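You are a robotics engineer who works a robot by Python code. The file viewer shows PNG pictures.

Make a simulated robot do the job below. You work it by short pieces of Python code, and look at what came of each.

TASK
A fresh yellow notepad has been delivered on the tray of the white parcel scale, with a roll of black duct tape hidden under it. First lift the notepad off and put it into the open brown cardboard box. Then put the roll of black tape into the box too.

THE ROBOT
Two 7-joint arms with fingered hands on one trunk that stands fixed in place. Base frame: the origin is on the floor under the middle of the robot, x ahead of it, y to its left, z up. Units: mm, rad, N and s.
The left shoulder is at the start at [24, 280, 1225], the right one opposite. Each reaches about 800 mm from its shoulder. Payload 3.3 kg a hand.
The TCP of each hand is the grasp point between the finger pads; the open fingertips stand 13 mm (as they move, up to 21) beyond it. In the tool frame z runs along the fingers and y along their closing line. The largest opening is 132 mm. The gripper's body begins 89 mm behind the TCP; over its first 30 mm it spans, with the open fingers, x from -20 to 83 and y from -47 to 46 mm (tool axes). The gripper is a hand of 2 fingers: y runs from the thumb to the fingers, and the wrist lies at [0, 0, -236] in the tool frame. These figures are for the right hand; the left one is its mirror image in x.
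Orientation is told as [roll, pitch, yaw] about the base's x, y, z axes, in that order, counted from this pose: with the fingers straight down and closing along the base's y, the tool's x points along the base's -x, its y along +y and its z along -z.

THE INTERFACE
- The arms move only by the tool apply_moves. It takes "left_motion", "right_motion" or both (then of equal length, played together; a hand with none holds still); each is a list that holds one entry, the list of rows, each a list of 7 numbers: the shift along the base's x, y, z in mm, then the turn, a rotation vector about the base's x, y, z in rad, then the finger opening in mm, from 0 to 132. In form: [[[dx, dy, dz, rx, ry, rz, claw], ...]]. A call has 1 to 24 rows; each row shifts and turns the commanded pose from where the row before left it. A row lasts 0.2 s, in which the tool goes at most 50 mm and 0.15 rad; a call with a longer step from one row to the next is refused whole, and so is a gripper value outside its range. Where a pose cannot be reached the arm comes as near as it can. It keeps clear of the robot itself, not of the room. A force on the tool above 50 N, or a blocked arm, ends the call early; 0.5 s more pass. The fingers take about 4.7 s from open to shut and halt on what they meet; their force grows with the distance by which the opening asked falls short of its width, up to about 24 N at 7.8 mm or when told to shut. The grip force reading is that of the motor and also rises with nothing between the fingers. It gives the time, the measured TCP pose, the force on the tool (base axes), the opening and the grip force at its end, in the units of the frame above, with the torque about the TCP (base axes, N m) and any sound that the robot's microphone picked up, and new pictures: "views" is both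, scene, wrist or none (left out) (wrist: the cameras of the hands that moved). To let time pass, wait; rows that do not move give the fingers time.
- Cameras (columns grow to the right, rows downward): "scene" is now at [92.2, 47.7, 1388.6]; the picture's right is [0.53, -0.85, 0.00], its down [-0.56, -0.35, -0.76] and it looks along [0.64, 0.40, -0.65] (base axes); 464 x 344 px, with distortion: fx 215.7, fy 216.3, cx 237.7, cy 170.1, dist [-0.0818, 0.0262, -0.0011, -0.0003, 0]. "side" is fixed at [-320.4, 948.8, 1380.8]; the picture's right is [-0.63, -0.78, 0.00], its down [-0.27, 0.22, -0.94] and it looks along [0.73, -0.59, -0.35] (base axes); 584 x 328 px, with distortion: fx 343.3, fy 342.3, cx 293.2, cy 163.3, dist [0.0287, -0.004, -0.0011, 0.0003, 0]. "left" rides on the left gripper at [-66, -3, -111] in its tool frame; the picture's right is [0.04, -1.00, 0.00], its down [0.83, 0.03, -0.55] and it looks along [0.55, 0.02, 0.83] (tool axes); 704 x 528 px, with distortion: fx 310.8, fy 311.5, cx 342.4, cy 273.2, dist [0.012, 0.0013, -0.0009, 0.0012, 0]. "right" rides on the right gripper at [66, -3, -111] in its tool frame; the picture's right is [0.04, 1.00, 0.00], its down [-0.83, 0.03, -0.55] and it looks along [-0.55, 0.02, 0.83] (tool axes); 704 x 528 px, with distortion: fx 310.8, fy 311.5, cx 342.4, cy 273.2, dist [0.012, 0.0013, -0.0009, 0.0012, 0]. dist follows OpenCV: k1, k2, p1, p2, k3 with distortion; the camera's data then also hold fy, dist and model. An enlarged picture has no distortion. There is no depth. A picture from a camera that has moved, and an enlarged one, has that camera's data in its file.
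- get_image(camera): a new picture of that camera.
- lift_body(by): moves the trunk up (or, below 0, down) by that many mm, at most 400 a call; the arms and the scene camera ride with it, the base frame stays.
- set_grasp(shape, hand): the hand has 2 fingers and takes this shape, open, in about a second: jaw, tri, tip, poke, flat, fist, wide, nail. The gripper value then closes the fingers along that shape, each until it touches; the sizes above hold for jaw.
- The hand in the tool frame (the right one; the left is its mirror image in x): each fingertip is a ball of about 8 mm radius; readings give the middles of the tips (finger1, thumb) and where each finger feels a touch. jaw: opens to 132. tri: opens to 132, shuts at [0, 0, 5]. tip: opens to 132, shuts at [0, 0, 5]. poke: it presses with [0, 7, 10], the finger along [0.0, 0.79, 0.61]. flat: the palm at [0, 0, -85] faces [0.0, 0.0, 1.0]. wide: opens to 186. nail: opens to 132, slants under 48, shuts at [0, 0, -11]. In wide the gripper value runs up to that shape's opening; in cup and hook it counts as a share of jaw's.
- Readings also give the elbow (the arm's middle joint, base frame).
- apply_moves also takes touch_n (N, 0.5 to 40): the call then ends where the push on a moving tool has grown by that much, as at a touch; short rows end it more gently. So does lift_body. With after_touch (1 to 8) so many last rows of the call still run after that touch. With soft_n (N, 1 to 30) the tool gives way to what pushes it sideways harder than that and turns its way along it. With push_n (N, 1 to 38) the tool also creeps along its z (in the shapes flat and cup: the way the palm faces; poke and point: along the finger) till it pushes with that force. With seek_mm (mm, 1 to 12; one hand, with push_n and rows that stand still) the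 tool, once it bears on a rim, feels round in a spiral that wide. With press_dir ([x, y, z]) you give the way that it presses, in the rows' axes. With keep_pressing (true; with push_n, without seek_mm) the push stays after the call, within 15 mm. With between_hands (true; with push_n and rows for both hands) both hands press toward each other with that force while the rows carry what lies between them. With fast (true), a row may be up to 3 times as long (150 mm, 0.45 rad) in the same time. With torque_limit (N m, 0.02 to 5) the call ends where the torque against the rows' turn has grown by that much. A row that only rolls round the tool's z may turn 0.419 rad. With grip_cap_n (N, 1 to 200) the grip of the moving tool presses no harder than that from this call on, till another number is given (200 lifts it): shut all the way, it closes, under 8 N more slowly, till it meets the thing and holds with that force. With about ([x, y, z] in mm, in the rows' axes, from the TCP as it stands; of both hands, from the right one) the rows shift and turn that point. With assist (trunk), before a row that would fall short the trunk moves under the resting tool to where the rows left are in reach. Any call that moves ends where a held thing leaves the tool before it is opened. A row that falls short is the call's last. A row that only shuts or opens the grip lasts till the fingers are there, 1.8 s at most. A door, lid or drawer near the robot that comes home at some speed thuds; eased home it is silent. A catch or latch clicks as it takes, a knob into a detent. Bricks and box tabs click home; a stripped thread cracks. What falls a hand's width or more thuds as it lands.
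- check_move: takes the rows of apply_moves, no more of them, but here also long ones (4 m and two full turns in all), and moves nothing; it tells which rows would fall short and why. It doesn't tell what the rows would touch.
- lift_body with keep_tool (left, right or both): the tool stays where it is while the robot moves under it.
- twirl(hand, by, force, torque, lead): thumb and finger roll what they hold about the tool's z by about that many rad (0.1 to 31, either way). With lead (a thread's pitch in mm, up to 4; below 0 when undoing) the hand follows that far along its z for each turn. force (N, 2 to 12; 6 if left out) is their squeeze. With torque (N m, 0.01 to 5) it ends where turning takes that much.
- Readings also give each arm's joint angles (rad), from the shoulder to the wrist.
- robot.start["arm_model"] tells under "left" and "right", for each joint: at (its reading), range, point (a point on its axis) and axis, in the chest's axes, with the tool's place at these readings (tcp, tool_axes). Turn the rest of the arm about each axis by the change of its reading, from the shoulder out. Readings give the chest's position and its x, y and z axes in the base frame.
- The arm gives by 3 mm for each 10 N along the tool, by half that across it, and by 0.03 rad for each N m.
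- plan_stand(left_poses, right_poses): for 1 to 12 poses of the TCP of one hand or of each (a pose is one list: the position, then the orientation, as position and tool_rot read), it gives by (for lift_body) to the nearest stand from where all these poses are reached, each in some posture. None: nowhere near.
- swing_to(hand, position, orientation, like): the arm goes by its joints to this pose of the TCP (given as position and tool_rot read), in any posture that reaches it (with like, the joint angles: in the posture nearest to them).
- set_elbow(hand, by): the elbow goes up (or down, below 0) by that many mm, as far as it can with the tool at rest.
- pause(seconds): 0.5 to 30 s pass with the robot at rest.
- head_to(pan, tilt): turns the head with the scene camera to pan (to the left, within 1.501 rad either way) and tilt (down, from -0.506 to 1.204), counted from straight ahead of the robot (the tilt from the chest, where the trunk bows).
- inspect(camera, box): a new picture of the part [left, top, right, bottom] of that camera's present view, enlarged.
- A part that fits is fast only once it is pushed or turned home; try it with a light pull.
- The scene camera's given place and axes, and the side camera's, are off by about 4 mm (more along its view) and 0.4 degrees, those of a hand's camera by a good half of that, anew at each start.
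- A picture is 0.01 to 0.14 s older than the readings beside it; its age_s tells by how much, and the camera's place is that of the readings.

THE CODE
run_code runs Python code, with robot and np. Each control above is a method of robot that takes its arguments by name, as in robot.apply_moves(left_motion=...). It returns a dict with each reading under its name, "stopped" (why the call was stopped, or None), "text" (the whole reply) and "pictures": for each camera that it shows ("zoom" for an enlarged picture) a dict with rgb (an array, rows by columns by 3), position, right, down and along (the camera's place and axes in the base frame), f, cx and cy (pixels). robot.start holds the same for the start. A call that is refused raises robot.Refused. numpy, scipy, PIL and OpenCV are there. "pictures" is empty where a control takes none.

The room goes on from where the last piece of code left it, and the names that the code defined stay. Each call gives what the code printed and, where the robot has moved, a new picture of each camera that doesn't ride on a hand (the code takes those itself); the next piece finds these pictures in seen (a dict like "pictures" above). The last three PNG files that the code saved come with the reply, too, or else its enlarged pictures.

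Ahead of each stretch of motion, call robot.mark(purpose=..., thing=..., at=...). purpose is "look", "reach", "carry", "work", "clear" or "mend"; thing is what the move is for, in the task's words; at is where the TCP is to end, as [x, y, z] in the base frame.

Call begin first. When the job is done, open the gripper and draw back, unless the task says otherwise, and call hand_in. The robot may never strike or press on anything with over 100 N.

Request:
begin()

```text
The code runs in /workdir/runs/start0.
time_s: 0.0
left_position: [307.6, 476.0, 1277.1]
left_tool_rot: [-0.002, 0.0, -0.001]
left_contact_force: [0.2, -0.9, 0.1]
left_torque: [0.01, -0.02, -0.02]
left_width: 132.0
left_gripper_force: 0.1
left_shape: jaw
left_fingertips: [[-0.2, 73.8, 5.6], [-0.4, -75.6, 5.0]]
left_joint angles: [2.957, 0.124, 2.309, 1.386, 0.99, 1.489, -1.421]
left_elbow: [99.6, 338.4, 1502.0]
right_position: [283.4, 26.8, 1304.6]
right_tool_rot: [0.002, 0.003, 0.001]
right_contact_force: [0.0, -0.1, 0.5]
right_torque: [0.01, -0.01, 0.01]
right_width: 132.0
right_gripper_force: 0.1
right_shape: jaw
right_fingertips: [[-0.6, 73.8, 4.4], [0.1, -74.4, 5.0]]
right_joint angles: [2.628, -0.267, -2.178, 0.845, 0.977, 1.925, -2.806]
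right_elbow: [178.4, -180.8, 1454.1]
trunk travel left (down, up): [-506.0, 254.0]
chest position: [8.5, 1.6, 1226.0]
chest axes: [[0.9998, 0.0002, -0.021], [-0.0002, 1.0, -0.0019], [0.021, 0.0019, 0.9998]]
head pan, tilt: [0.555, 0.71]
at 0 s; pictures: scene, side
```

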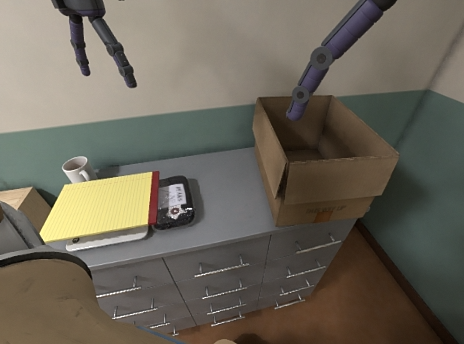

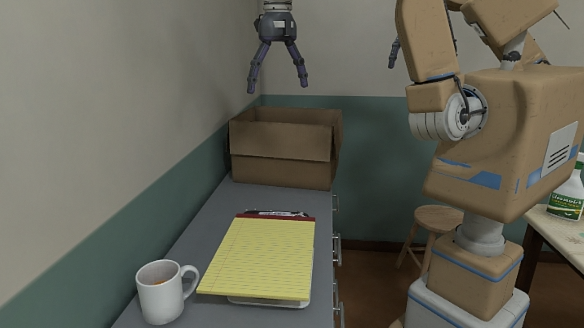

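```python
from PIL import Image
import cv2
print(robot.start.keys())
print(robot.start['arm_model'])
def save(p,name):
    Image.fromarray(p['rgb']).save(name)
P={}
for c in ['scene','side','left','right']:
    r=robot.get_image(camera=c)
    P[c]=r['pictures'][c]
    print(c,{k:v for k,v in P[c].items() if k!='rgb'})
save(P['left'],'l.png');save(P['right'],'r.png')
```

```text
dict_keys(['stopped', 'text', 'time_s', 'left_position', 'left_tool_rot', 'left_contact_force', 'left_torque', 'left_width', 'left_gripper_force', 'left_shape', 'left_fingertips', 'left_joint angles', 'left_elbow', 'right_position', 'right_tool_rot', 'right_contact_force', 'right_torque', 'right_width', 'right_gripper_force', 'right_shape', 'right_fingertips', 'right_joint angles', 'right_elbow', 'trunk travel left (down, up)', 'chest position', 'chest axes', 'head pan, tilt', 'pictures', 'arm_model'])
{'left': {'at': [2.95659, 0.12374, 2.30925, 1.38632, 0.98873, 1.48824, -1.42052], 'range': [[-1.15192, 2.96706], [-0.40143, 2.56563], [-2.56563, 2.56563], [0.03491, 2.51327], [-1.46608, 1.46608], [-2.00713, 2.00713], [-3.00197, 3.00197]], 'point': [[16.7, 211.9, 1.3], [16.7, 277.9, 1.4], [32.4, 288.6, 86.7], [87.3, 334.1, 279.7], [221.2, 481.1, 302.5], [291.0, 470.5, 298.2], [292.3, 470.7, 243.2]], 'axis': [[0.0, -1.0, -0.0019], [-0.9834, -0.0004, 0.1814], [-0.18, -0.1217, -0.9761], [-0.7424, 0.6678, 0.0537], [-0.0585, 0.0152, -0.9982], [0.1494, 0.9888, 0.0063], [-0.0231, -0.0028, 0.9997]], 'slides': [False, False, False, False, False, False, False], 'tcp': [296.5, 471.2, 61.9], 'tool_axes': [[-0.9997, -0.0002, -0.0231], [-0.0003, 1.0, 0.0028], [0.0231, 0.0028, -0.9997]]}, 'right': {'at': [2.62812, -0.26721, -2.17747, 0.84474, 0.97704, 1.9251, -2.80666], 'range': [[-1.15192, 2.96706], [-0.40143, 2.56563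], [-2.56563, 2.56563], [0.03491, 2.51327], [-1.46608, 1.46608], [-2.00713, 2.00713], [-3.00197, 3.00197]], 'point': [[16.7, -216.5, 0.5], [16.7, -282.5, 0.4], [57.9, -259.6, 73.9], [165.0, -183.6, 232.3], [287.6, -41.0, 300.5], [265.2, 21.6, 324.8], [266.4, 21.8, 269.8]], 'axis': [[0.0, -1.0, -0.0019], [0.8724, 0.0009, -0.4888], [0.4714, 0.2625, 0.8419], [-0.7903, 0.5494, 0.2713], [0.0928, -0.3304, 0.9393], [-0.9441, -0.3288, -0.0224], [0.0227, 0.0029, -0.9997]], 'slides': [False, False, False, False, False, False, False], 'tcp': [270.6, 22.3, 88.5], 'tool_axes': [[-0.9997, -0.0001, -0.0227], [-0.0002, 1.0, 0.0029], [0.0227, 0.0029, -0.9997]]}}
scene {'position': array([  92.2,   47.7, 1388.6]), 'right': array([ 5.274e-01, -8.496e-01,  2.000e-04]), 'down': array([-0.5559, -0.3452, -0.7562]), 'along': array([ 0.6425,  0.3987, -0.6544]), 'f': 215.7, 'cx': 237.7, 'cy': 170.1, 'fy': 216.3, 'dist': array([-0.0818,  0.0262, -0.0011, -0.0003,  0.    ]), 'model': 'radial', 'age_s': 0.03}
side {'position': array([-320.4,  948.8, 1380.8]), 'right': array([-0.63  , -0.7766,  0.    ]), 'down': array([-0.2702,  0.2192, -0.9375]), 'along': array([ 0.7281, -0.5906, -0.3479]), 'f': 343.3, 'cx': 293.2, 'cy': 163.3, 'fy': 342.3, 'dist': array([ 0.0287, -0.004 , -0.0011,  0.0003,  0.    ]), 'model': 'radial', 'age_s': 0.056}
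left {'position': array([ 374.8,  472.8, 1388.2]), 'right': array([-4.090e-02, -9.992e-01,  8.000e-04]), 'down': array([-0.8326,  0.0345,  0.5528]), 'along': array([-0.5524,  0.0218, -0.8333]), 'f': 310.8, 'cx': 342.4, 'cy': 273.2, 'fy': 311.5, 'dist': array([ 0.012 ,  0.0013, -0.0009,  0.0012,  0.    ]), 'model': 'radial', 'age_s': 0.051}
right {'position': array([ 218.6,   22.8, 1416.8]), 'right': array([-4.190e-02,  9.992e-01, -3.000e-04]), 'down': array([0.833 , 0.035 , 0.5522]), 'along': array([ 0.5517,  0.0229, -0.8337]), 'f': 310.8, 'cx': 342.4, 'cy': 273.2, 'fy': 311.5, 'dist': array([ 0.012 ,  0.0013, -0.0009,  0.0012,  0.    ]), 'model': 'radial', 'age_s': 0.049}
at 0 s; pictures: l.png, r.png
```

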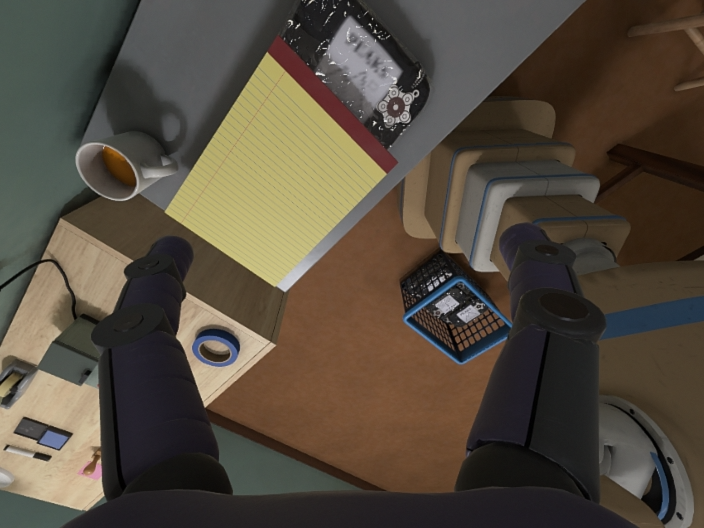

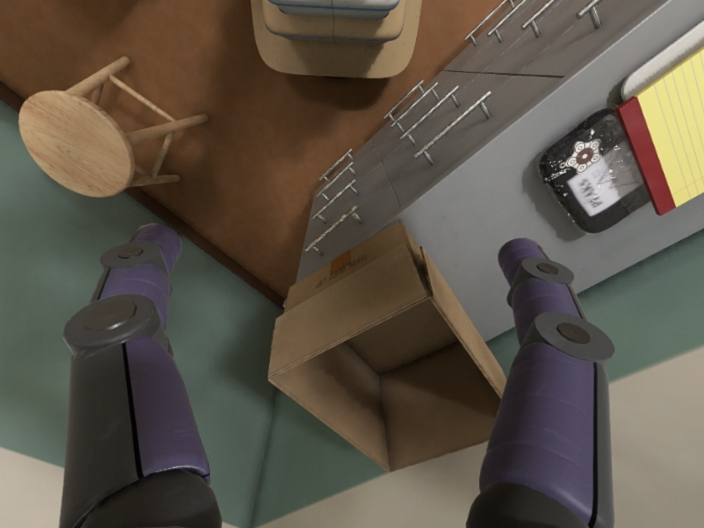

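```python
Z={}
def zoom(c,box,name):
    r=robot.inspect(camera=c,box=box)
    p=r['pictures']['zoom']; Z[name]=p
    print(name,p['rgb'].shape,{k:v for k,v in p.items() if k!='rgb'})
    save(p,name+'.png')
    return p
zoom('scene',[25,140,215,280],'z1')
zoom('side',[170,190,350,325],'z2')
zoom('right',[524,10,704,250],'z3')
```

```text
z1 (348, 464, 3) {'position': array([  92.2,   47.7, 1388.6]), 'right': array([ 5.274e-01, -8.496e-01,  2.000e-04]), 'down': array([-0.5559, -0.3452, -0.7562]), 'along': array([ 0.6425,  0.3987, -0.6544]), 'f': 489.8, 'cx': 515.6, 'cy': 76.4, 'age_s': 0.03}
z2 (327, 584, 3) {'position': array([-320.4,  948.8, 1380.8]), 'right': array([-0.63  , -0.7766,  0.    ]), 'down': array([-0.2702,  0.2192, -0.9375]), 'along': array([ 0.7281, -0.5906, -0.3479]), 'f': 834.7, 'cx': 372.2, 'cy': -65.2, 'age_s': 0.056}
z3 (525, 704, 3) {'position': array([ 218.6,   22.8, 1416.8]), 'right': array([-4.190e-02,  9.992e-01, -3.000e-04]), 'down': array([0.833 , 0.035 , 0.5522]), 'along': array([ 0.5517,  0.0229, -0.8337]), 'f': 691.8, 'cx': -104.6, 'cy': 574.3, 'age_s': 0.049}
at 0 s; pictures: z1.png, z2.png, z3.png
```

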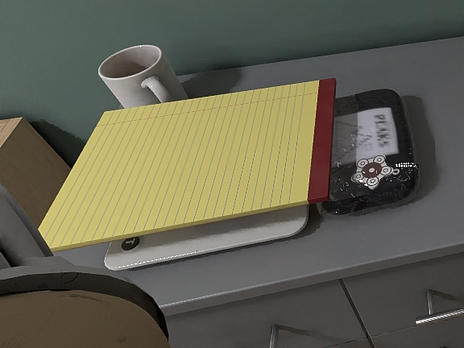

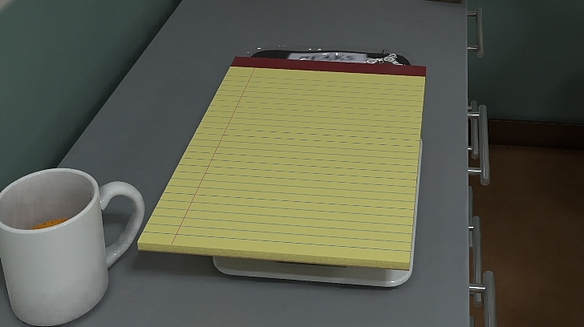

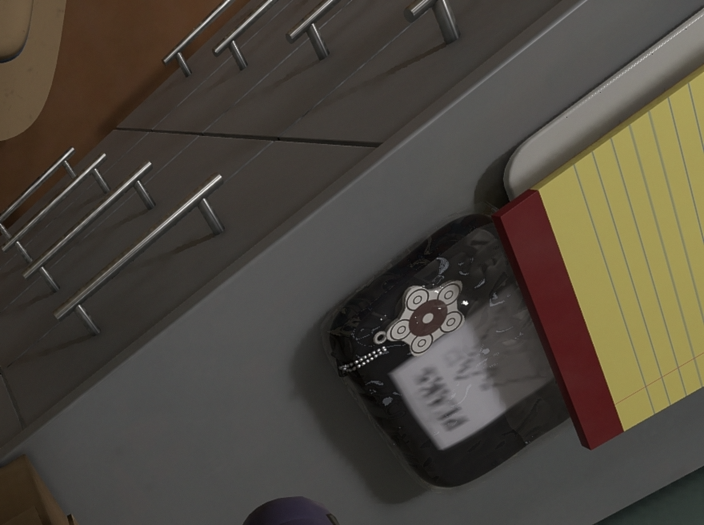

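```python
def ray(p,u,v):
    f=p['f'];fy=p.get('fy',f)
    if 'dist' in p and p['dist'] is not None:
        K=np.array([[f,0,p['cx']],[0,fy,p['cy']],[0,0,1]])
        x,y=cv2.undistortPoints(np.array([[[u,v]]],float),K,np.array(p['dist'],float))[0,0]
    else:
        x=(u-p['cx'])/f;y=(v-p['cy'])/fy
    d=x*np.array(p['right'])+y*np.array(p['down'])+np.array(p['along'])
    return np.array(p['position'],float),d/np.linalg.norm(d)
def tri(*obs):
    A=np.zeros((3,3));b=np.zeros(3);R=[]
    for p,u,v in obs:
        o,d=ray(p,u,v);M=np.eye(3)-np.outer(d,d);A+=M;b+=M@o;R.append((o,M))
    X=np.linalg.solve(A,b)
    return X.round(1),[round(float(np.linalg.norm(M@(X-o))),1) for o,M in R]
def onz(p,u,v,z):
    o,d=ray(p,u,v);return (o+d*(z-o[2])/d[2]).round(1)
def proj(p,X):
    X=np.atleast_2d(np.array(X,float))-p['position']
    c=np.stack([X@p['right'],X@p['down'],X@p['along']],1)
    f=p['f'];fy=p.get('fy',f)
    K=np.array([[f,0,p['cx']],[0,fy,p['cy']],[0,0,1]])
    d=np.array(p['dist'],float) if 'dist' in p else np.zeros(5)
    return cv2.projectPoints(c,np.zeros(3),np.zeros(3),K,d)[0][:,0]
def up(p,name,s=2):
    Image.fromarray(p['rgb']).resize((p['rgb'].shape[1]*s,p['rgb'].shape[0]*s),Image.LANCZOS).save(name)
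zoom('left',[140,20,440,310],'z4')
zoom('scene',[30,205,170,265],'z5');up(Z['z5'],'z5.png')
zoom('side',[190,260,330,320],'z6');up(Z['z6'],'z6.png')
```

```text
z4 (525, 704, 3) {'position': array([ 374.8,  472.8, 1388.2]), 'right': array([-4.090e-02, -9.992e-01,  8.000e-04]), 'down': array([-0.8326,  0.0345,  0.5528]), 'along': array([-0.5524,  0.0218, -0.8333]), 'f': 568.7, 'cx': 447.4, 'cy': 457.5, 'age_s': 0.051}
z5 (348, 464, 3) {'position': array([  92.2,   47.7, 1388.6]), 'right': array([ 5.274e-01, -8.496e-01,  2.000e-04]), 'down': array([-0.5559, -0.3452, -0.7562]), 'along': array([ 0.6425,  0.3987, -0.6544]), 'f': 654.2, 'cx': 671.3, 'cy': -33.0, 'age_s': 0.03}
z6 (327, 584, 3) {'position': array([-320.4,  948.8, 1380.8]), 'right': array([-0.63  , -0.7766,  0.    ]), 'down': array([-0.2702,  0.2192, -0.9375]), 'along': array([ 0.7281, -0.5906, -0.3479]), 'f': 1436.6, 'cx': 430.1, 'cy': -365.4, 'age_s': 0.056}
at 0 s; pictures: z4.png, z5.png, z6.png
```

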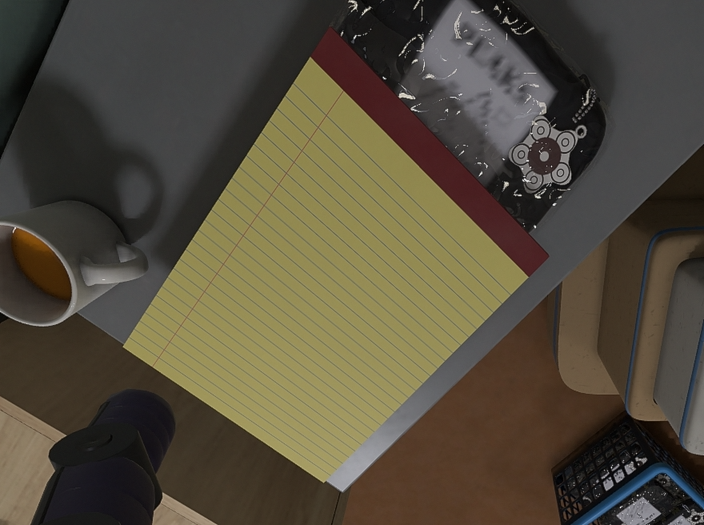

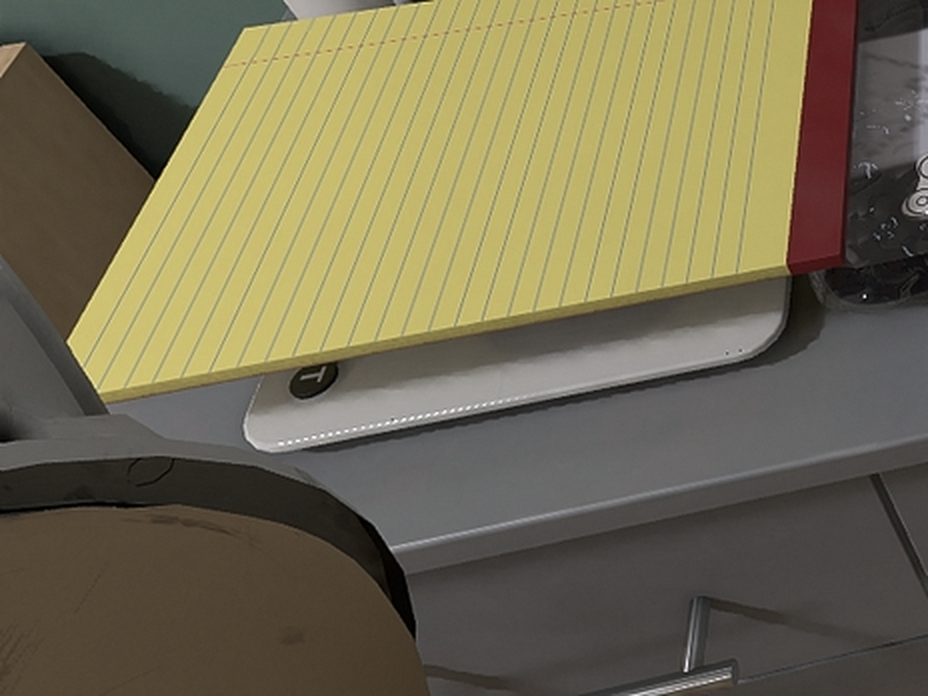

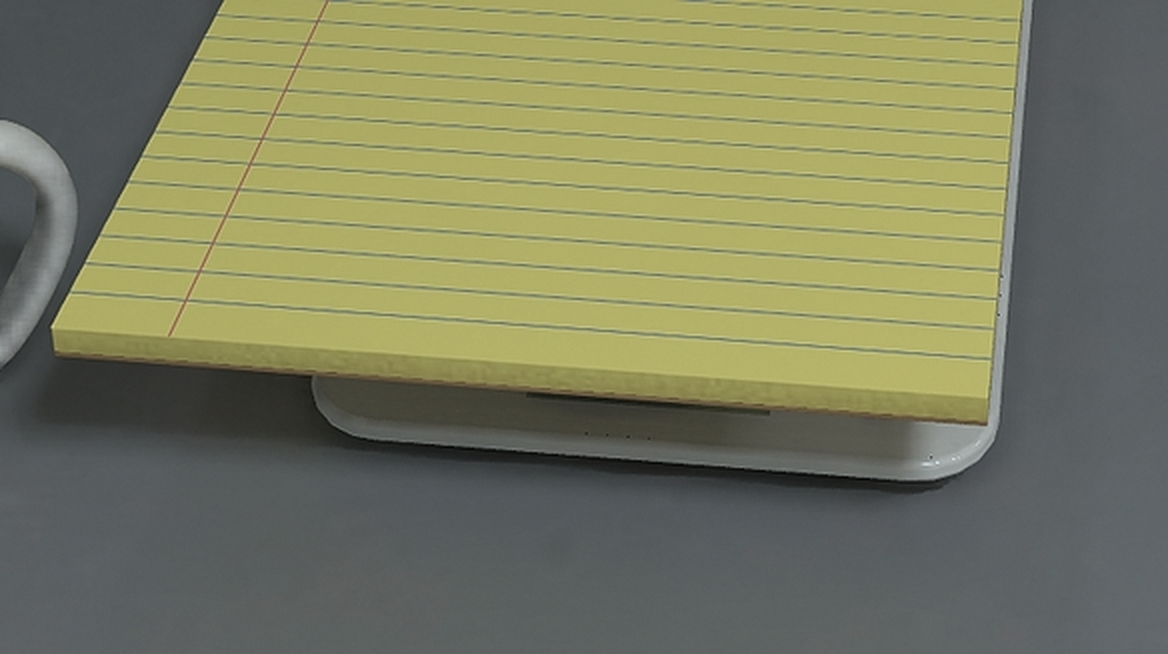

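```python
z=Z
A=tri((z['z1'],336,78),(z['z2'],235,57),(z['z3'],589,448),(z['z4'],331,27))
B=tri((z['z1'],328,197),(z['z2'],426,67),(z['z3'],499,216),(z['z4'],549,257))
C=tri((z['z6'],988/2,397/2),(z['z4'],325,483))
D=tri((z['z1'],104,111),(z['z6'],51/2,327/2),(z['z4'],124,346))
for n,x in zip('ABCD',(A,B,C,D)):print(n,x)
print(np.linalg.norm(A[0]-B[0]),np.linalg.norm(C[0]-B[0]),np.linalg.norm(C[0]-D[0]),np.linalg.norm(A[0]-D[0]))
zoom('scene',[235,85,415,235],'b1');up(Z['b1'],'b1.png')
zoom('side',[215,95,355,200],'b2');up(Z['b2'],'b2.png')
zoom('right',[255,210,525,480],'b3');up(Z['b3'],'b3.png')
```

```text
A (array([406.6, 548.4, 931. ]), [4.6, 5.2, 3.7, 2.4])
B (array([257.6, 399.4, 932.4]), [3.9, 4.5, 3.5, 1.7])
C (array([ 49.8, 609.1, 933.2]), [2.8, 2.8])
D (array([198.1, 757.9, 929.8]), [3.2, 4.7, 1.9])
210.72247151170185 295.2212221368918 210.1092334953416 295.57391630521124
b1 (348, 464, 3) {'position': array([  92.2,   47.7, 1388.6]), 'right': array([ 5.274e-01, -8.496e-01,  2.000e-04]), 'down': array([-0.5559, -0.3452, -0.7562]), 'along': array([ 0.6425,  0.3987, -0.6544]), 'f': 475.6, 'cx': 28.4, 'cy': 196.9, 'age_s': 0.03}
b2 (327, 584, 3) {'position': array([-320.4,  948.8, 1380.8]), 'right': array([-0.63  , -0.7766,  0.    ]), 'down': array([-0.2702,  0.2192, -0.9375]), 'along': array([ 0.7281, -0.5906, -0.3479]), 'f': 1067.6, 'cx': 317.3, 'cy': 212.6, 'age_s': 0.056}
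b3 (525, 704, 3) {'position': array([ 218.6,   22.8, 1416.8]), 'right': array([-4.190e-02,  9.992e-01, -3.000e-04]), 'down': array([0.833 , 0.035 , 0.5522]), 'along': array([ 0.5517,  0.0229, -0.8337]), 'f': 607.4, 'cx': 260.1, 'cy': 123.0, 'age_s': 0.049}
at 0 s; pictures: b1.png, b2.png, b3.png
```

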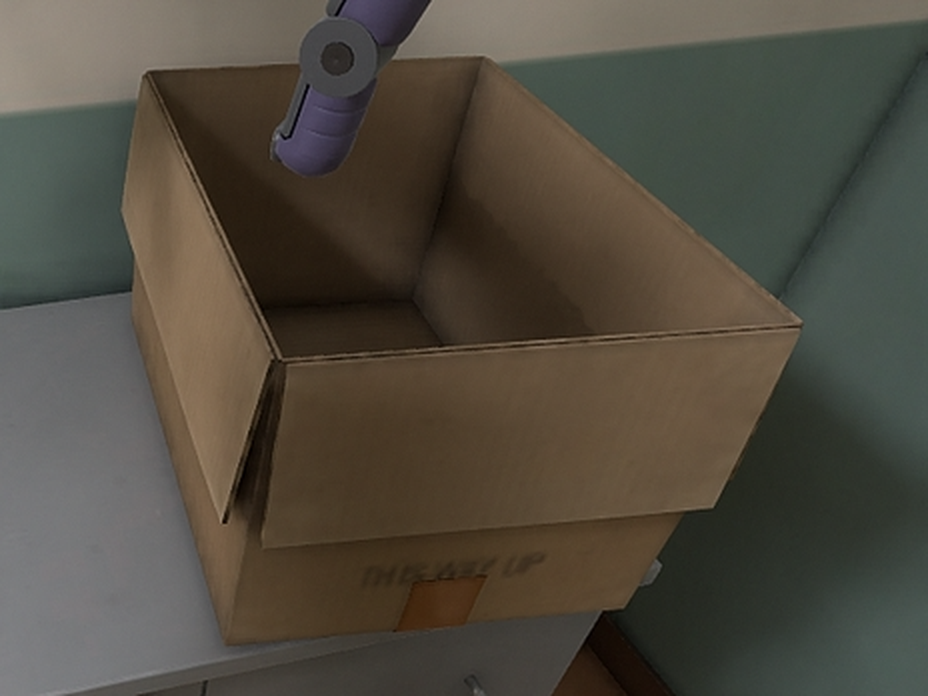

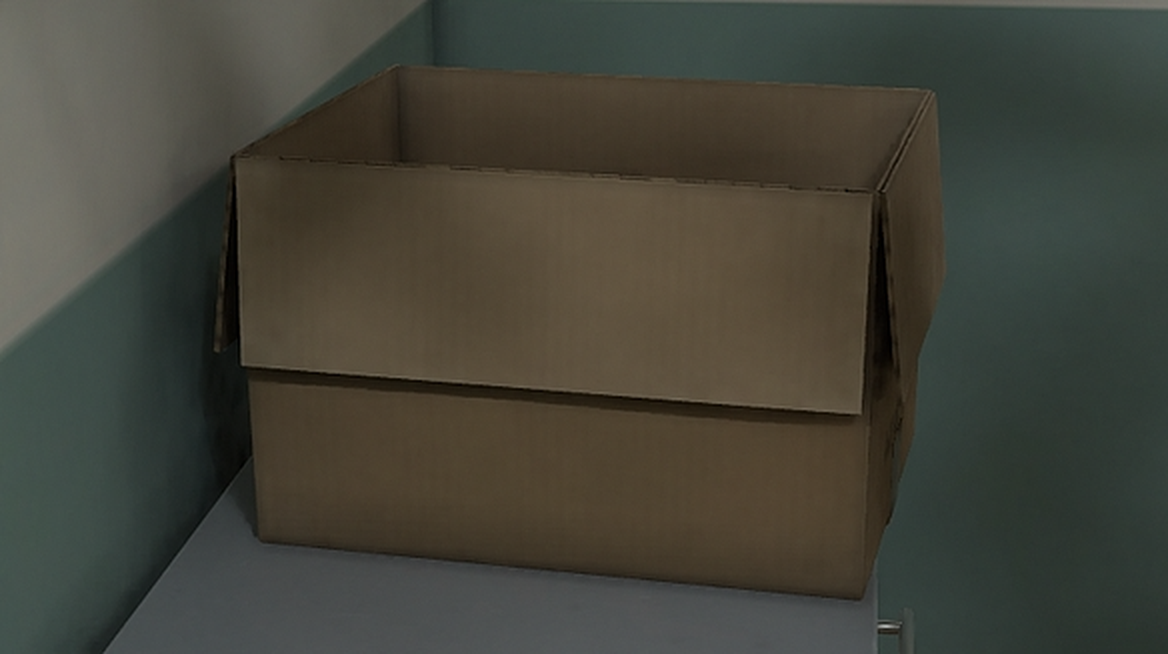

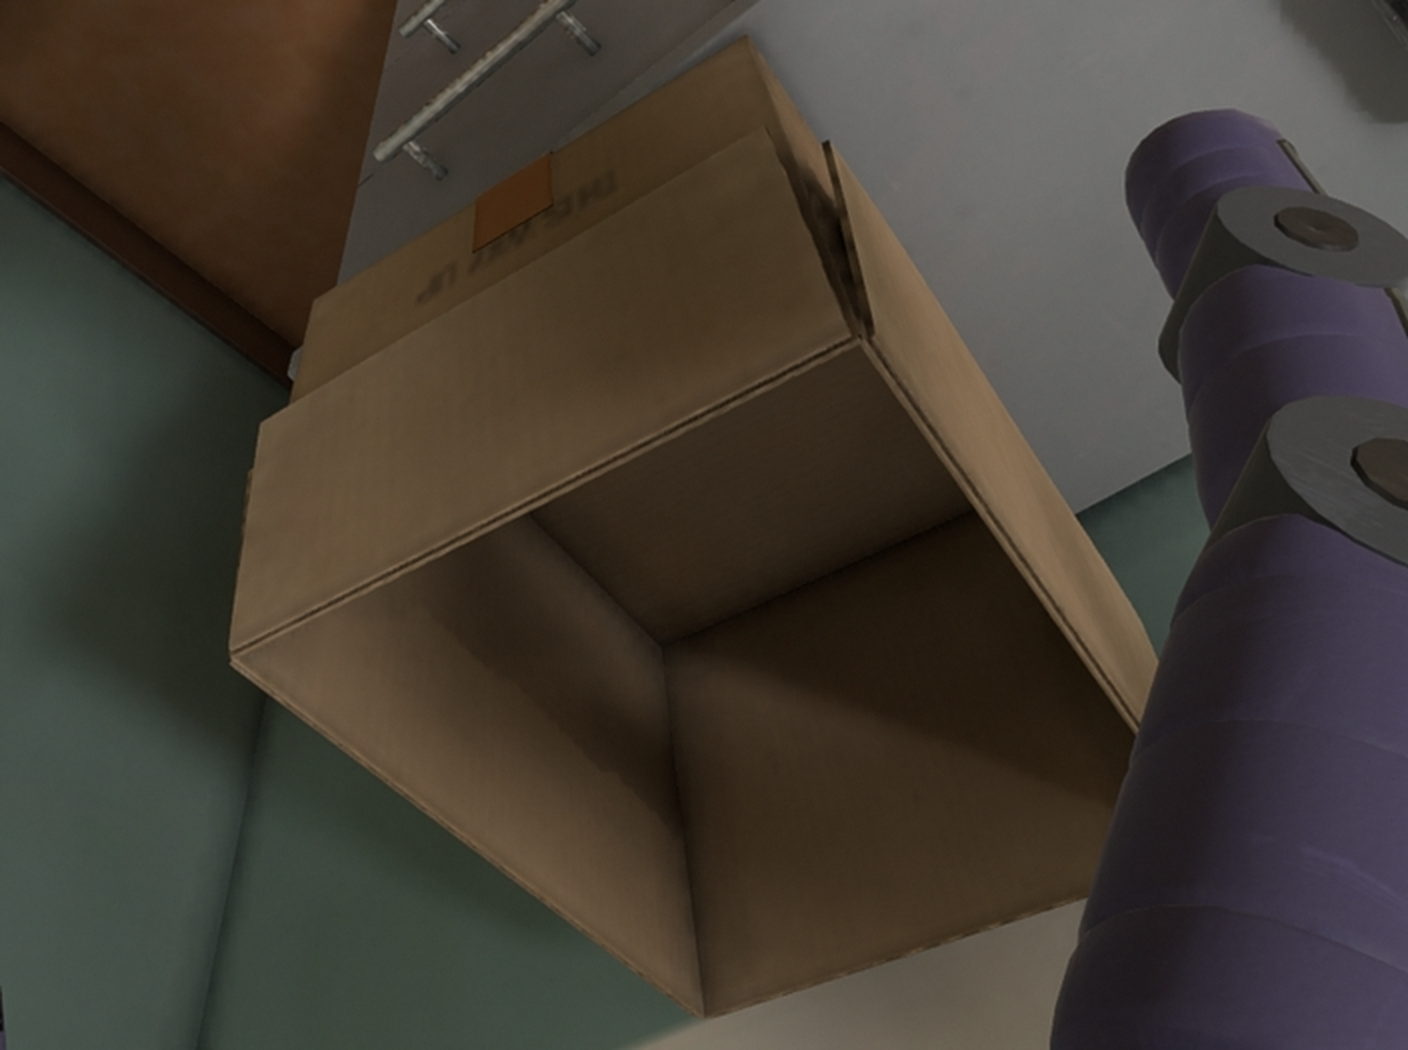

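```python
h=lambda n,u,v:(z[n],u/2,v/2)
bx={}
bx['NL']=tri(h('b1',277,362),h('b2',877,193),h('b3',862,340))
bx['NR']=tri(h('b1',801,324),h('b2',931,91),h('b3',231,659))
bx['FR']=tri(h('b1',484,57),h('b2',398,66),h('b3',706,1016))
bx['FL']=tri(h('b1',147,72),h('b2',234,157))
bx['NLb']=tri(h('b1',226,645),h('b2',863,600),h('b3',748,35))
bx['FLb']=tri(h('b1',133,318),h('b2',259,541))
bx['FRb_in']=tri(h('b1',413,299),h('b3',662,646))
bx['NRb']=tri(h('b1',624,608),h('b3',314,299))
for k,v in bx.items():print(k,v)
for a,b in [('NL','NR'),('NR','FR'),('FR','FL'),('FL','NL')]:
    d=bx[b][0]-bx[a][0];print(a,b,np.linalg.norm(d),np.degrees(np.arctan2(d[1],d[0])))
print('case flower',tri((z['z1'],372,171),(z['z3'],428,318),(z['z4'],544,156)))
print('mug rim centre',tri((z['z1'],130,62),(z['z2'],47,199)))
zoom('side',[120,245,210,328],'m1');up(Z['m1'],'m1.png')
zoom('left',[60,110,200,220],'m2')
zoom('scene',[130,165,210,240],'m3');up(Z['m3'],'m3.png')
```

```text
NL (array([ 460.6,  147.1, 1097.9]), [4.0, 2.8, 1.6])
NR (array([ 631.8,  -73.5, 1098.4]), [5.1, 1.9, 3.8])
FR (array([ 917.9,  153.2, 1098.4]), [6.1, 3.1, 3.2])
FL (array([ 750. ,  372.6, 1096.1]), [4.8, 4.8])
NLb (array([458.8, 145.5, 859.9]), [1.6, 2.7, 1.1])
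FLb (array([751.2, 371.5, 857.4]), [4.7, 4.7])
FRb_in (array([963.6, 159.7, 825.2]), [0.2, 0.2])
NRb (array([636.6, -76.5, 848.6]), [2.6, 2.6])
NL NR 279.2383390582317 -52.18620284814513
NR FR 365.02890296523094 38.39261128779586
FR FL 276.28257274030153 127.42570692856167
FL NL 366.88669913203444 -142.0743375869996
case flower (array([323. , 402. , 905.6]), [3.0, 3.6, 1.4])
mug rim centre (array([265.4, 802.5, 950. ]), [4.7, 4.7])
m1 (327, 584, 3) {'position': array([-320.4,  948.8, 1380.8]), 'right': array([-0.63  , -0.7766,  0.    ]), 'down': array([-0.2702,  0.2192, -0.9375]), 'along': array([ 0.7281, -0.5906, -0.3479]), 'f': 1357.6, 'cx': 795.4, 'cy': -322.3, 'age_s': 0.056}
m2 (525, 704, 3) {'position': array([ 374.8,  472.8, 1388.2]), 'right': array([-4.090e-02, -9.992e-01,  8.000e-04]), 'down': array([-0.8326,  0.0345,  0.5528]), 'along': array([-0.5524,  0.0218, -0.8333]), 'f': 1491.0, 'cx': 1364.1, 'cy': 775.8, 'age_s': 0.051}
m3 (348, 464, 3) {'position': array([  92.2,   47.7, 1388.6]), 'right': array([ 5.274e-01, -8.496e-01,  2.000e-04]), 'down': array([-0.5559, -0.3452, -0.7562]), 'along': array([ 0.6425,  0.3987, -0.6544]), 'f': 976.8, 'cx': 545.3, 'cy': 23.1, 'age_s': 0.03}
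at 0 s; pictures: m1.png, m2.png, m3.png
```

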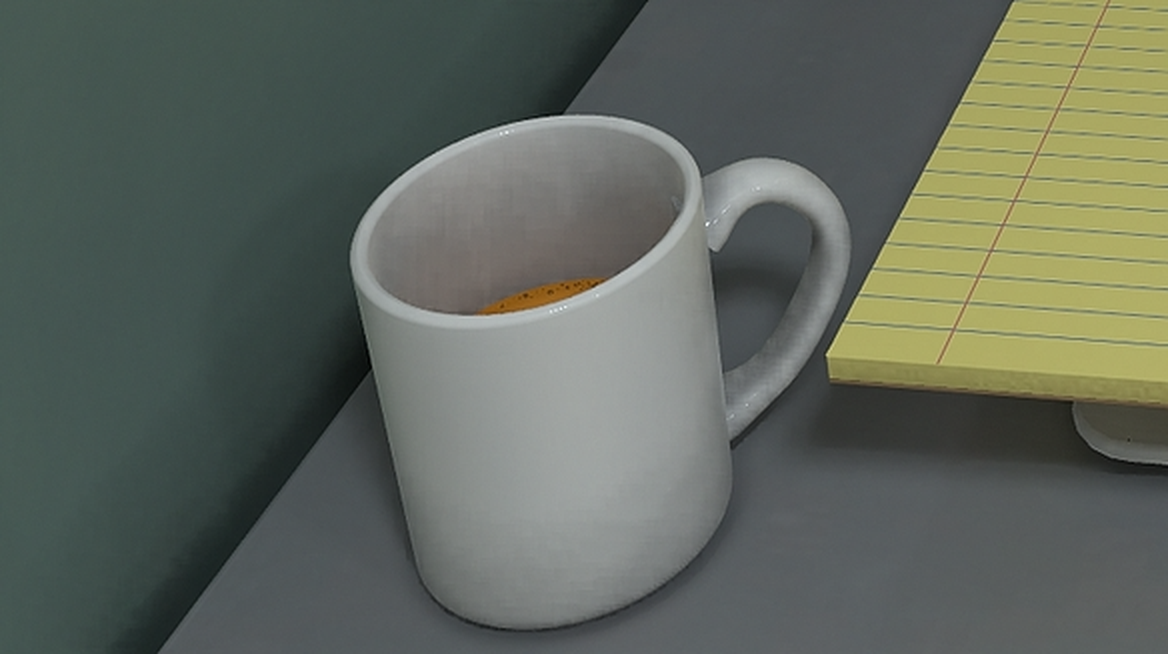

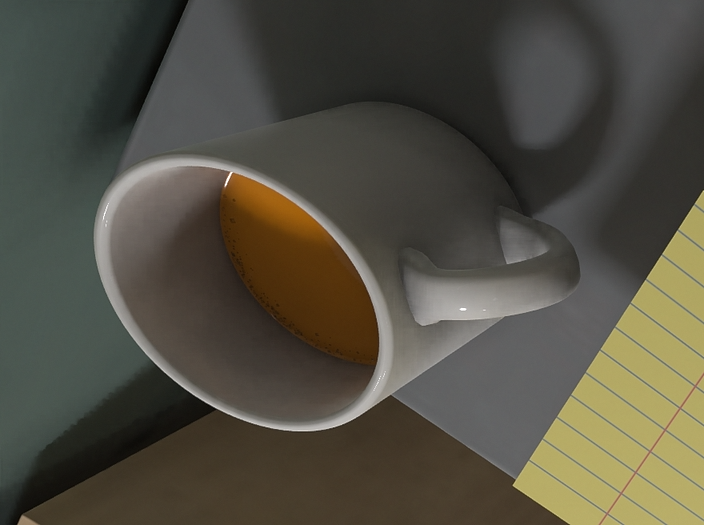

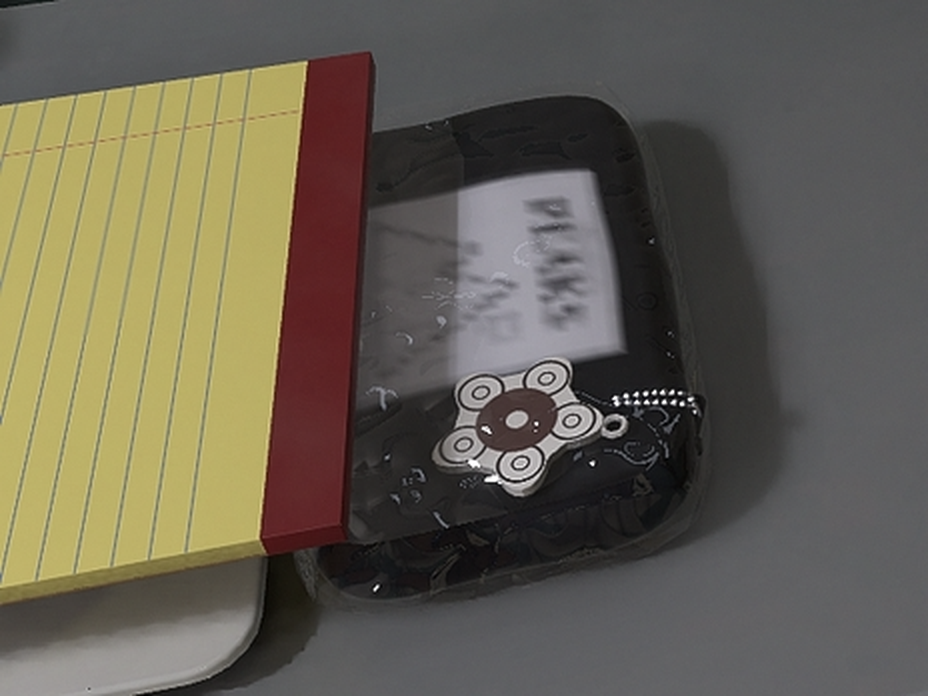

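```python
U=np.array([1,1,0])/2**.5;V=np.array([-1,1,0])/2**.5
uv=lambda X:np.array([X@U,X@V,X[2]]).round(1)
print('scale T',[uv(onz(z['z5'],313/2,377/2,zz)) for zz in (870,877)])
print('scale near edge top',[uv(onz(z['z5'],u/2,v/2,875)) for u,v in ((280,443),(740,354))])
print('scale near edge side',[uv(onz(z['z6'],u/2,v/2,872)) for u,v in ((1000,400),(1030,20),(312,385),(640,450))])
print('scale right',[uv(onz(z['z3'],u,v,875)) for u,v in ((505,175),(600,82),(700,15))])
print('cab edge',[uv(onz(z['z5'],u/2,v/2,857)) for u,v in ((400,550),(920,440))],[uv(onz(z['z4'],u,v,857)) for u,v in ((343,491),(700,147),(80,316))],[uv(onz(z['z2'],u,v,857)) for u,v in ((468,320),(467,20),(60,165),(180,2))])
zoom('side',[225,0,335,105],'h1');up(Z['h1'],'h1.png')
zoom('scene',[30,0,170,105],'h2');up(Z['h2'],'h2.png')
```

```text
scale T [array([497.5, 335.5, 870. ]), array([492.1, 330.5, 877. ])]
scale near edge top [array([463.5, 334.7, 875. ]), array([463.4, 153.9, 875. ])]
scale near edge side [array([468.9, 328.7, 872. ]), array([469.2, 169.6, 872. ]), array([639.4, 341.3, 872. ]), array([554.4, 354.6, 872. ])]
scale right [array([475.5, 143.8, 875. ]), array([461.7, 204.8, 875. ]), array([465.8, 258.6, 875. ])]
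cab edge [array([414.7, 283.8, 857. ]), array([415.2,  80.6, 857. ])] [array([418. , 445.1, 857. ]), array([415. , -38.3, 857. ]), array([730.8, 447.2, 857. ])] [array([421.8, 370.9, 857. ]), array([ 421.4, -175.8,  857. ]), array([841., 208., 857.]), array([ 844.4, -192.2,  857. ])]
h1 (327, 584, 3) {'position': array([-320.4,  948.8, 1380.8]), 'right': array([-0.63  , -0.7766,  0.    ]), 'down': array([-0.2702,  0.2192, -0.9375]), 'along': array([ 0.7281, -0.5906, -0.3479]), 'f': 1078.5, 'cx': 333.3, 'cy': 510.5, 'age_s': 0.056}
h2 (348, 464, 3) {'position': array([  92.2,   47.7, 1388.6]), 'right': array([ 5.274e-01, -8.496e-01,  2.000e-04]), 'down': array([-0.5559, -0.3452, -0.7562]), 'along': array([ 0.6425,  0.3987, -0.6544]), 'f': 656.1, 'cx': 672.7, 'cy': 548.0, 'age_s': 0.03}
at 0 s; pictures: h1.png, h2.png
```

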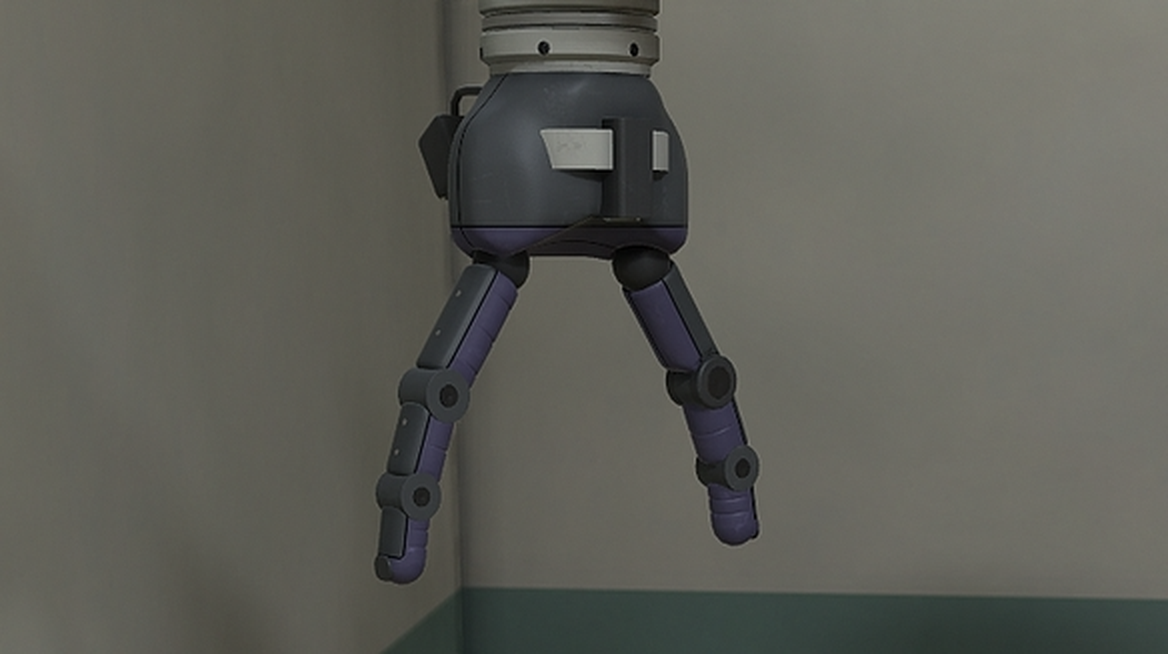

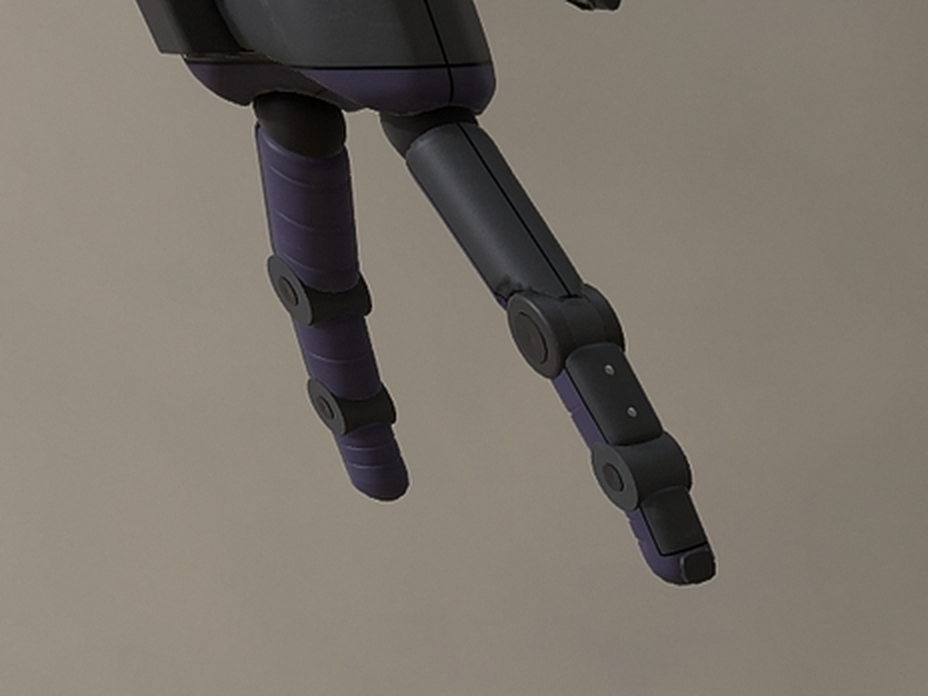

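```python
from scipy.spatial.transform import Rotation as Ro, Slerp
from scipy.optimize import least_squares
M=robot.start['arm_model']['left']
q0=np.array(M['at']);PT=np.array(M['point']);AX=np.array(M['axis']);AX/=np.linalg.norm(AX,axis=1)[:,None];RG=np.array(M['range'])
CH=np.array(robot.start['chest position']);CA=np.array(robot.start['chest axes']).T
TA=np.array(M['tool_axes']).T
def fk(q,dz=0):
    R=np.eye(3);t=np.zeros(3);pts=[];axs=[]
    for i in range(7):
        pts.append(R@PT[i]+t);axs.append(R@AX[i])
        Ri=Ro.from_rotvec(AX[i]*(q[i]-q0[i])).as_matrix()
        t=R@(PT[i]-Ri@PT[i])+t;R=R@Ri
    w=lambda X:CA@X+CH+[0,0,dz]
    return w(R@np.array(M['tcp'])+t),CA@R@TA,np.array([w(p) for p in pts]),np.array([CA@a for a in axs])
print(fk(q0)[:3])
R0=np.diag([-1.,1,-1])
def rpy(R):return Ro.from_matrix(R@R0.T).as_euler('xyz')
def Rof(e):return Ro.from_euler('xyz',e).as_matrix()@R0
def ik(p,R,qi,dz=0,w=0.5):
    def f(q):
        a,b,_,_=fk(q,dz)
        return np.r_[a-p,300*Ro.from_matrix(b@R.T).as_rotvec(),w*(q-qi)]
    s=least_squares(f,np.clip(qi,RG[:,0]+1e-3,RG[:,1]-1e-3),bounds=(RG[:,0],RG[:,1]))
    return s.x,np.linalg.norm(s.fun[:6])
ZZ=np.array([0,0,1.])
def Rg(phi,s=1):
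    d=U*np.cos(phi)+V*np.sin(phi);y=s*ZZ
    return np.stack([np.cross(y,d),y,d],1)
rng=np.random.default_rng(0)
def sols(p,R,dz,n=14):
    out=[]
    for i in range(n):
        q,e=ik(p,R,rng.uniform(RG[:,0],RG[:,1]),dz)
        if e<1.5:out.append(q)
    return out
pg=U*492+V*227+ZZ*928
for s in (1,-1):
  for dz in (0,100):
    print('s',s,'dz',dz)
    for q in sols(pg,Rg(np.radians(15),s),dz):print('  ',q.round(2),fk(q,dz)[2][3].round())
```

```text
(array([ 306.14636,  472.97691, 1280.76584]), array([[-9.99985120e-01, -4.41140000e-04,  2.10112000e-03],
       [-4.43830000e-04,  1.00000526e+00,  9.05190000e-04],
       [-2.10130000e-03,  9.05740000e-04, -9.99990480e-01]]), array([[  25.18158,  213.50581, 1226.54643],
       [  25.17048,  279.506  , 1226.52101],
       [  42.6565 ,  290.37121, 1311.45392],
       [ 101.58942,  336.24889, 1503.17597],
       [ 235.91204,  483.31899, 1522.88021],
       [ 305.6099 ,  472.72478, 1517.13541],
       [ 305.7546 ,  472.82054, 1462.11873]]))
s 1 dz 0
   [-0.75 -0.3   0.11  2.2   0.78  0.22  0.03] [-149.  198. 1006.]
   [-0.73 -0.4   0.22  2.2   0.62  0.23  0.01] [-140.  172. 1010.]
   [-0.75 -0.1  -0.08  2.18  1.06  0.19  0.07] [-156.  249.  999.]
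s 1 dz 100
   [-0.57 -0.33  0.29  1.72  0.71  0.47  0.24] [-106.  192. 1080.]
s -1 dz 0
s -1 dz 100
   [-0.53  0.11 -0.34  1.57  1.47  0.16 -2.61] [-102.  304. 1064.]
at 0 s; pictures: none, as the robot has not moved
```

```python
def sols(p,R,dz,n=30):
    out=[]
    for i in range(n):
        q,e=ik(p,R,rng.uniform(RG[:,0],RG[:,1]),dz,w=0.05)
        if e<1.5 and all(np.abs(q-o).max()>0.3 for o in out):out.append(q)
    return sorted(out,key=lambda q:q[0])
import time;t=time.time()
for phi in (15,0,-20):
 for s in (1,-1):
  for dz in (0,):
    print('phi',phi,'s',s,'dz',dz)
    for q in sols(U*492+V*(248-78*np.tan(np.radians(phi)))+ZZ*928,Rg(np.radians(phi),s),dz,20):print('  ',q.round(2),fk(q,dz)[2][3].round())
print(time.time()-t)
def rowto(p0,Ra,p1,Rb,w):return list(map(float,np.r_[np.array(p1)-p0,Ro.from_matrix(Rb@Ra.T).as_rotvec(),w]))
cur=np.array(robot.start['left_position']);Rc=Rof(robot.start['left_tool_rot'])
R1=Rg(np.radians(15),1)
r=robot.check_move(left_motion=[[rowto(cur,Rc,pg-R1[:,2]*70,R1,50),rowto(pg-R1[:,2]*70,R1,pg,R1,50)]]);print(r['text'])
for phi in (15,0,-20):
  for s in (1,-1):
    R1=Rg(np.radians(phi),s);p=U*492+V*(248-78*np.tan(np.radians(phi)))+ZZ*928
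    print(phi,s,robot.plan_stand(left_poses=[list(map(float,np.r_[p-R1[:,2]*k,rpy(R1)])) for k in (0,55)])['text'])
```

```text
phi 15 s 1 dz 0
   [-0.73 -0.4   0.22  2.2   0.62  0.23  0.01] [-140.  172. 1010.]
   [-0.68  0.19 -0.38  2.16  1.47  0.12  0.12] [-140.  324.  989.]
phi 15 s -1 dz 0
phi 0 s 1 dz 0
   [-1.    0.14 -0.02  2.16  0.95  0.22  0.38] [-206.  319. 1052.]
   [-0.96 -0.18  0.3   2.18  0.49  0.27  0.31] [-200.  236. 1044.]
   [-0.91  0.49 -0.42  2.12  1.47  0.13  0.45] [-169.  408. 1050.]
   [-0.86 -0.4   0.57  2.18  0.13  0.28  0.25] [-170.  180. 1033.]
phi 0 s -1 dz 0
   [-0.91  0.49 -0.42  2.12  1.47  0.13 -2.69] [-169.  408. 1050.]
   [-0.86 -0.4   0.57  2.18  0.13  0.28 -2.9 ] [-170.  180. 1033.]
phi -20 s 1 dz 0
   [-1.15  0.77 -0.37  1.88  1.47  0.29  0.95] [-164.  475. 1118.]
   [-1.11  0.01  0.56  1.99  0.19  0.54  0.61] [-228.  297. 1081.]
   [-0.57 -0.33  1.43  1.96 -0.92  0.46  0.29] [-129.  211.  987.]
   [-0.2  -0.28  1.94  1.89 -1.47  0.29  0.17] [-48. 226. 948.]
phi -20 s -1 dz 0
   [-1.15  0.77 -0.37  1.88  1.47  0.29 -2.2 ] [-164.  475. 1118.]
   [-0.66 -0.32  1.29  1.97 -0.77  0.48 -2.81] [-149.  214. 1000.]
   [-0.33 -0.32  1.77  1.91 -1.28  0.36 -2.94] [-76. 216. 960.]
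8.835619688034058
left hand would fall short: row 1, 2 (row 1: the arm would meet the robot's body; short by 313.0 mm and 1.326 rad; another posture of the arm reaches the last pose; with assist the robot looks for a place from which the rows are in reach)
left fingertips at the last pose, as now bent (base frame): [[189.0, 511.0, 1003.0], [189.0, 511.0, 854.0]]
15 1 by: 0.0
15 -1 by: 100.0
0 1 by: 0.0
0 -1 by: 0.0
-20 1 by: 0.0
-20 -1 by: 100.0
at 0 s; pictures: scene, side
```

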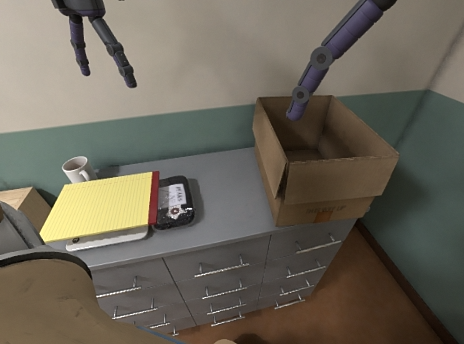

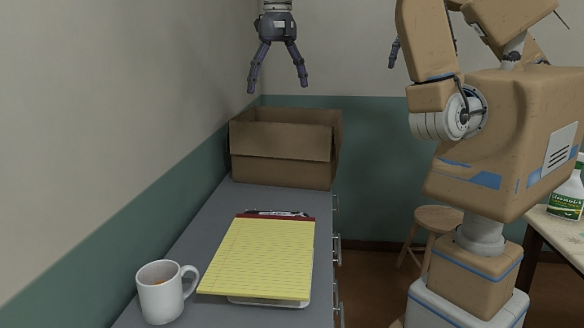

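```python
print({k:v for k,v in r.items() if k not in('pictures',)})
R1=Rg(np.radians(15),1)
for dzp,back in ((0,70),(100,70),(200,50)):
  pe=pg-R1[:,2]*back+ZZ*dzp
  for qe in sols(pe,R1,0,25):
    dev=0;low=9999
    for s in np.linspace(0,1,30):
        p,R,pts,_=fk(q0+(qe-q0)*s)
        d=pe-cur;tt=np.clip((p-cur)@d/(d@d),0,1);dev=max(dev,np.linalg.norm(p-cur-tt*d));low=min(low,p[2])
    print(dzp,qe.round(2),fk(qe)[2][3].round(),round(dev),round(low))
```

```text
{'stopped': None, 'text': "left hand would fall short: row 1, 2 (row 1: the arm would meet the robot's body; short by 313.0 mm and 1.326 rad; another posture of the arm reaches the last pose; with assist the robot looks for a place from which the rows are in reach)\nleft fingertips at the last pose, as now bent (base frame): [[189.0, 511.0, 1003.0], [189.0, 511.0, 854.0]]", 'left hand would fall short': "row 1, 2 (row 1: the arm would meet the robot's body; short by 313.0 mm and 1.326 rad; another posture of the arm reaches the last pose; with assist the robot looks for a place from which the rows are in reach)", 'left fingertips at the last pose, as now bent (base frame)': [[189.0, 511.0, 1003.0], [189.0, 511.0, 854.0]]}
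0 [-0.93 -0.4  -0.08  2.2   0.82  0.45  0.03] [-175.  164. 1047.] 205 928
0 [-0.88 -0.18 -0.29  2.19  1.15  0.41  0.07] [-180.  219. 1027.] 222 928
0 [-0.79  0.02 -0.5   2.17  1.47  0.36  0.11] [-168.  272. 1007.] 236 928
at 0 s; pictures: none, as the robot has not moved
```

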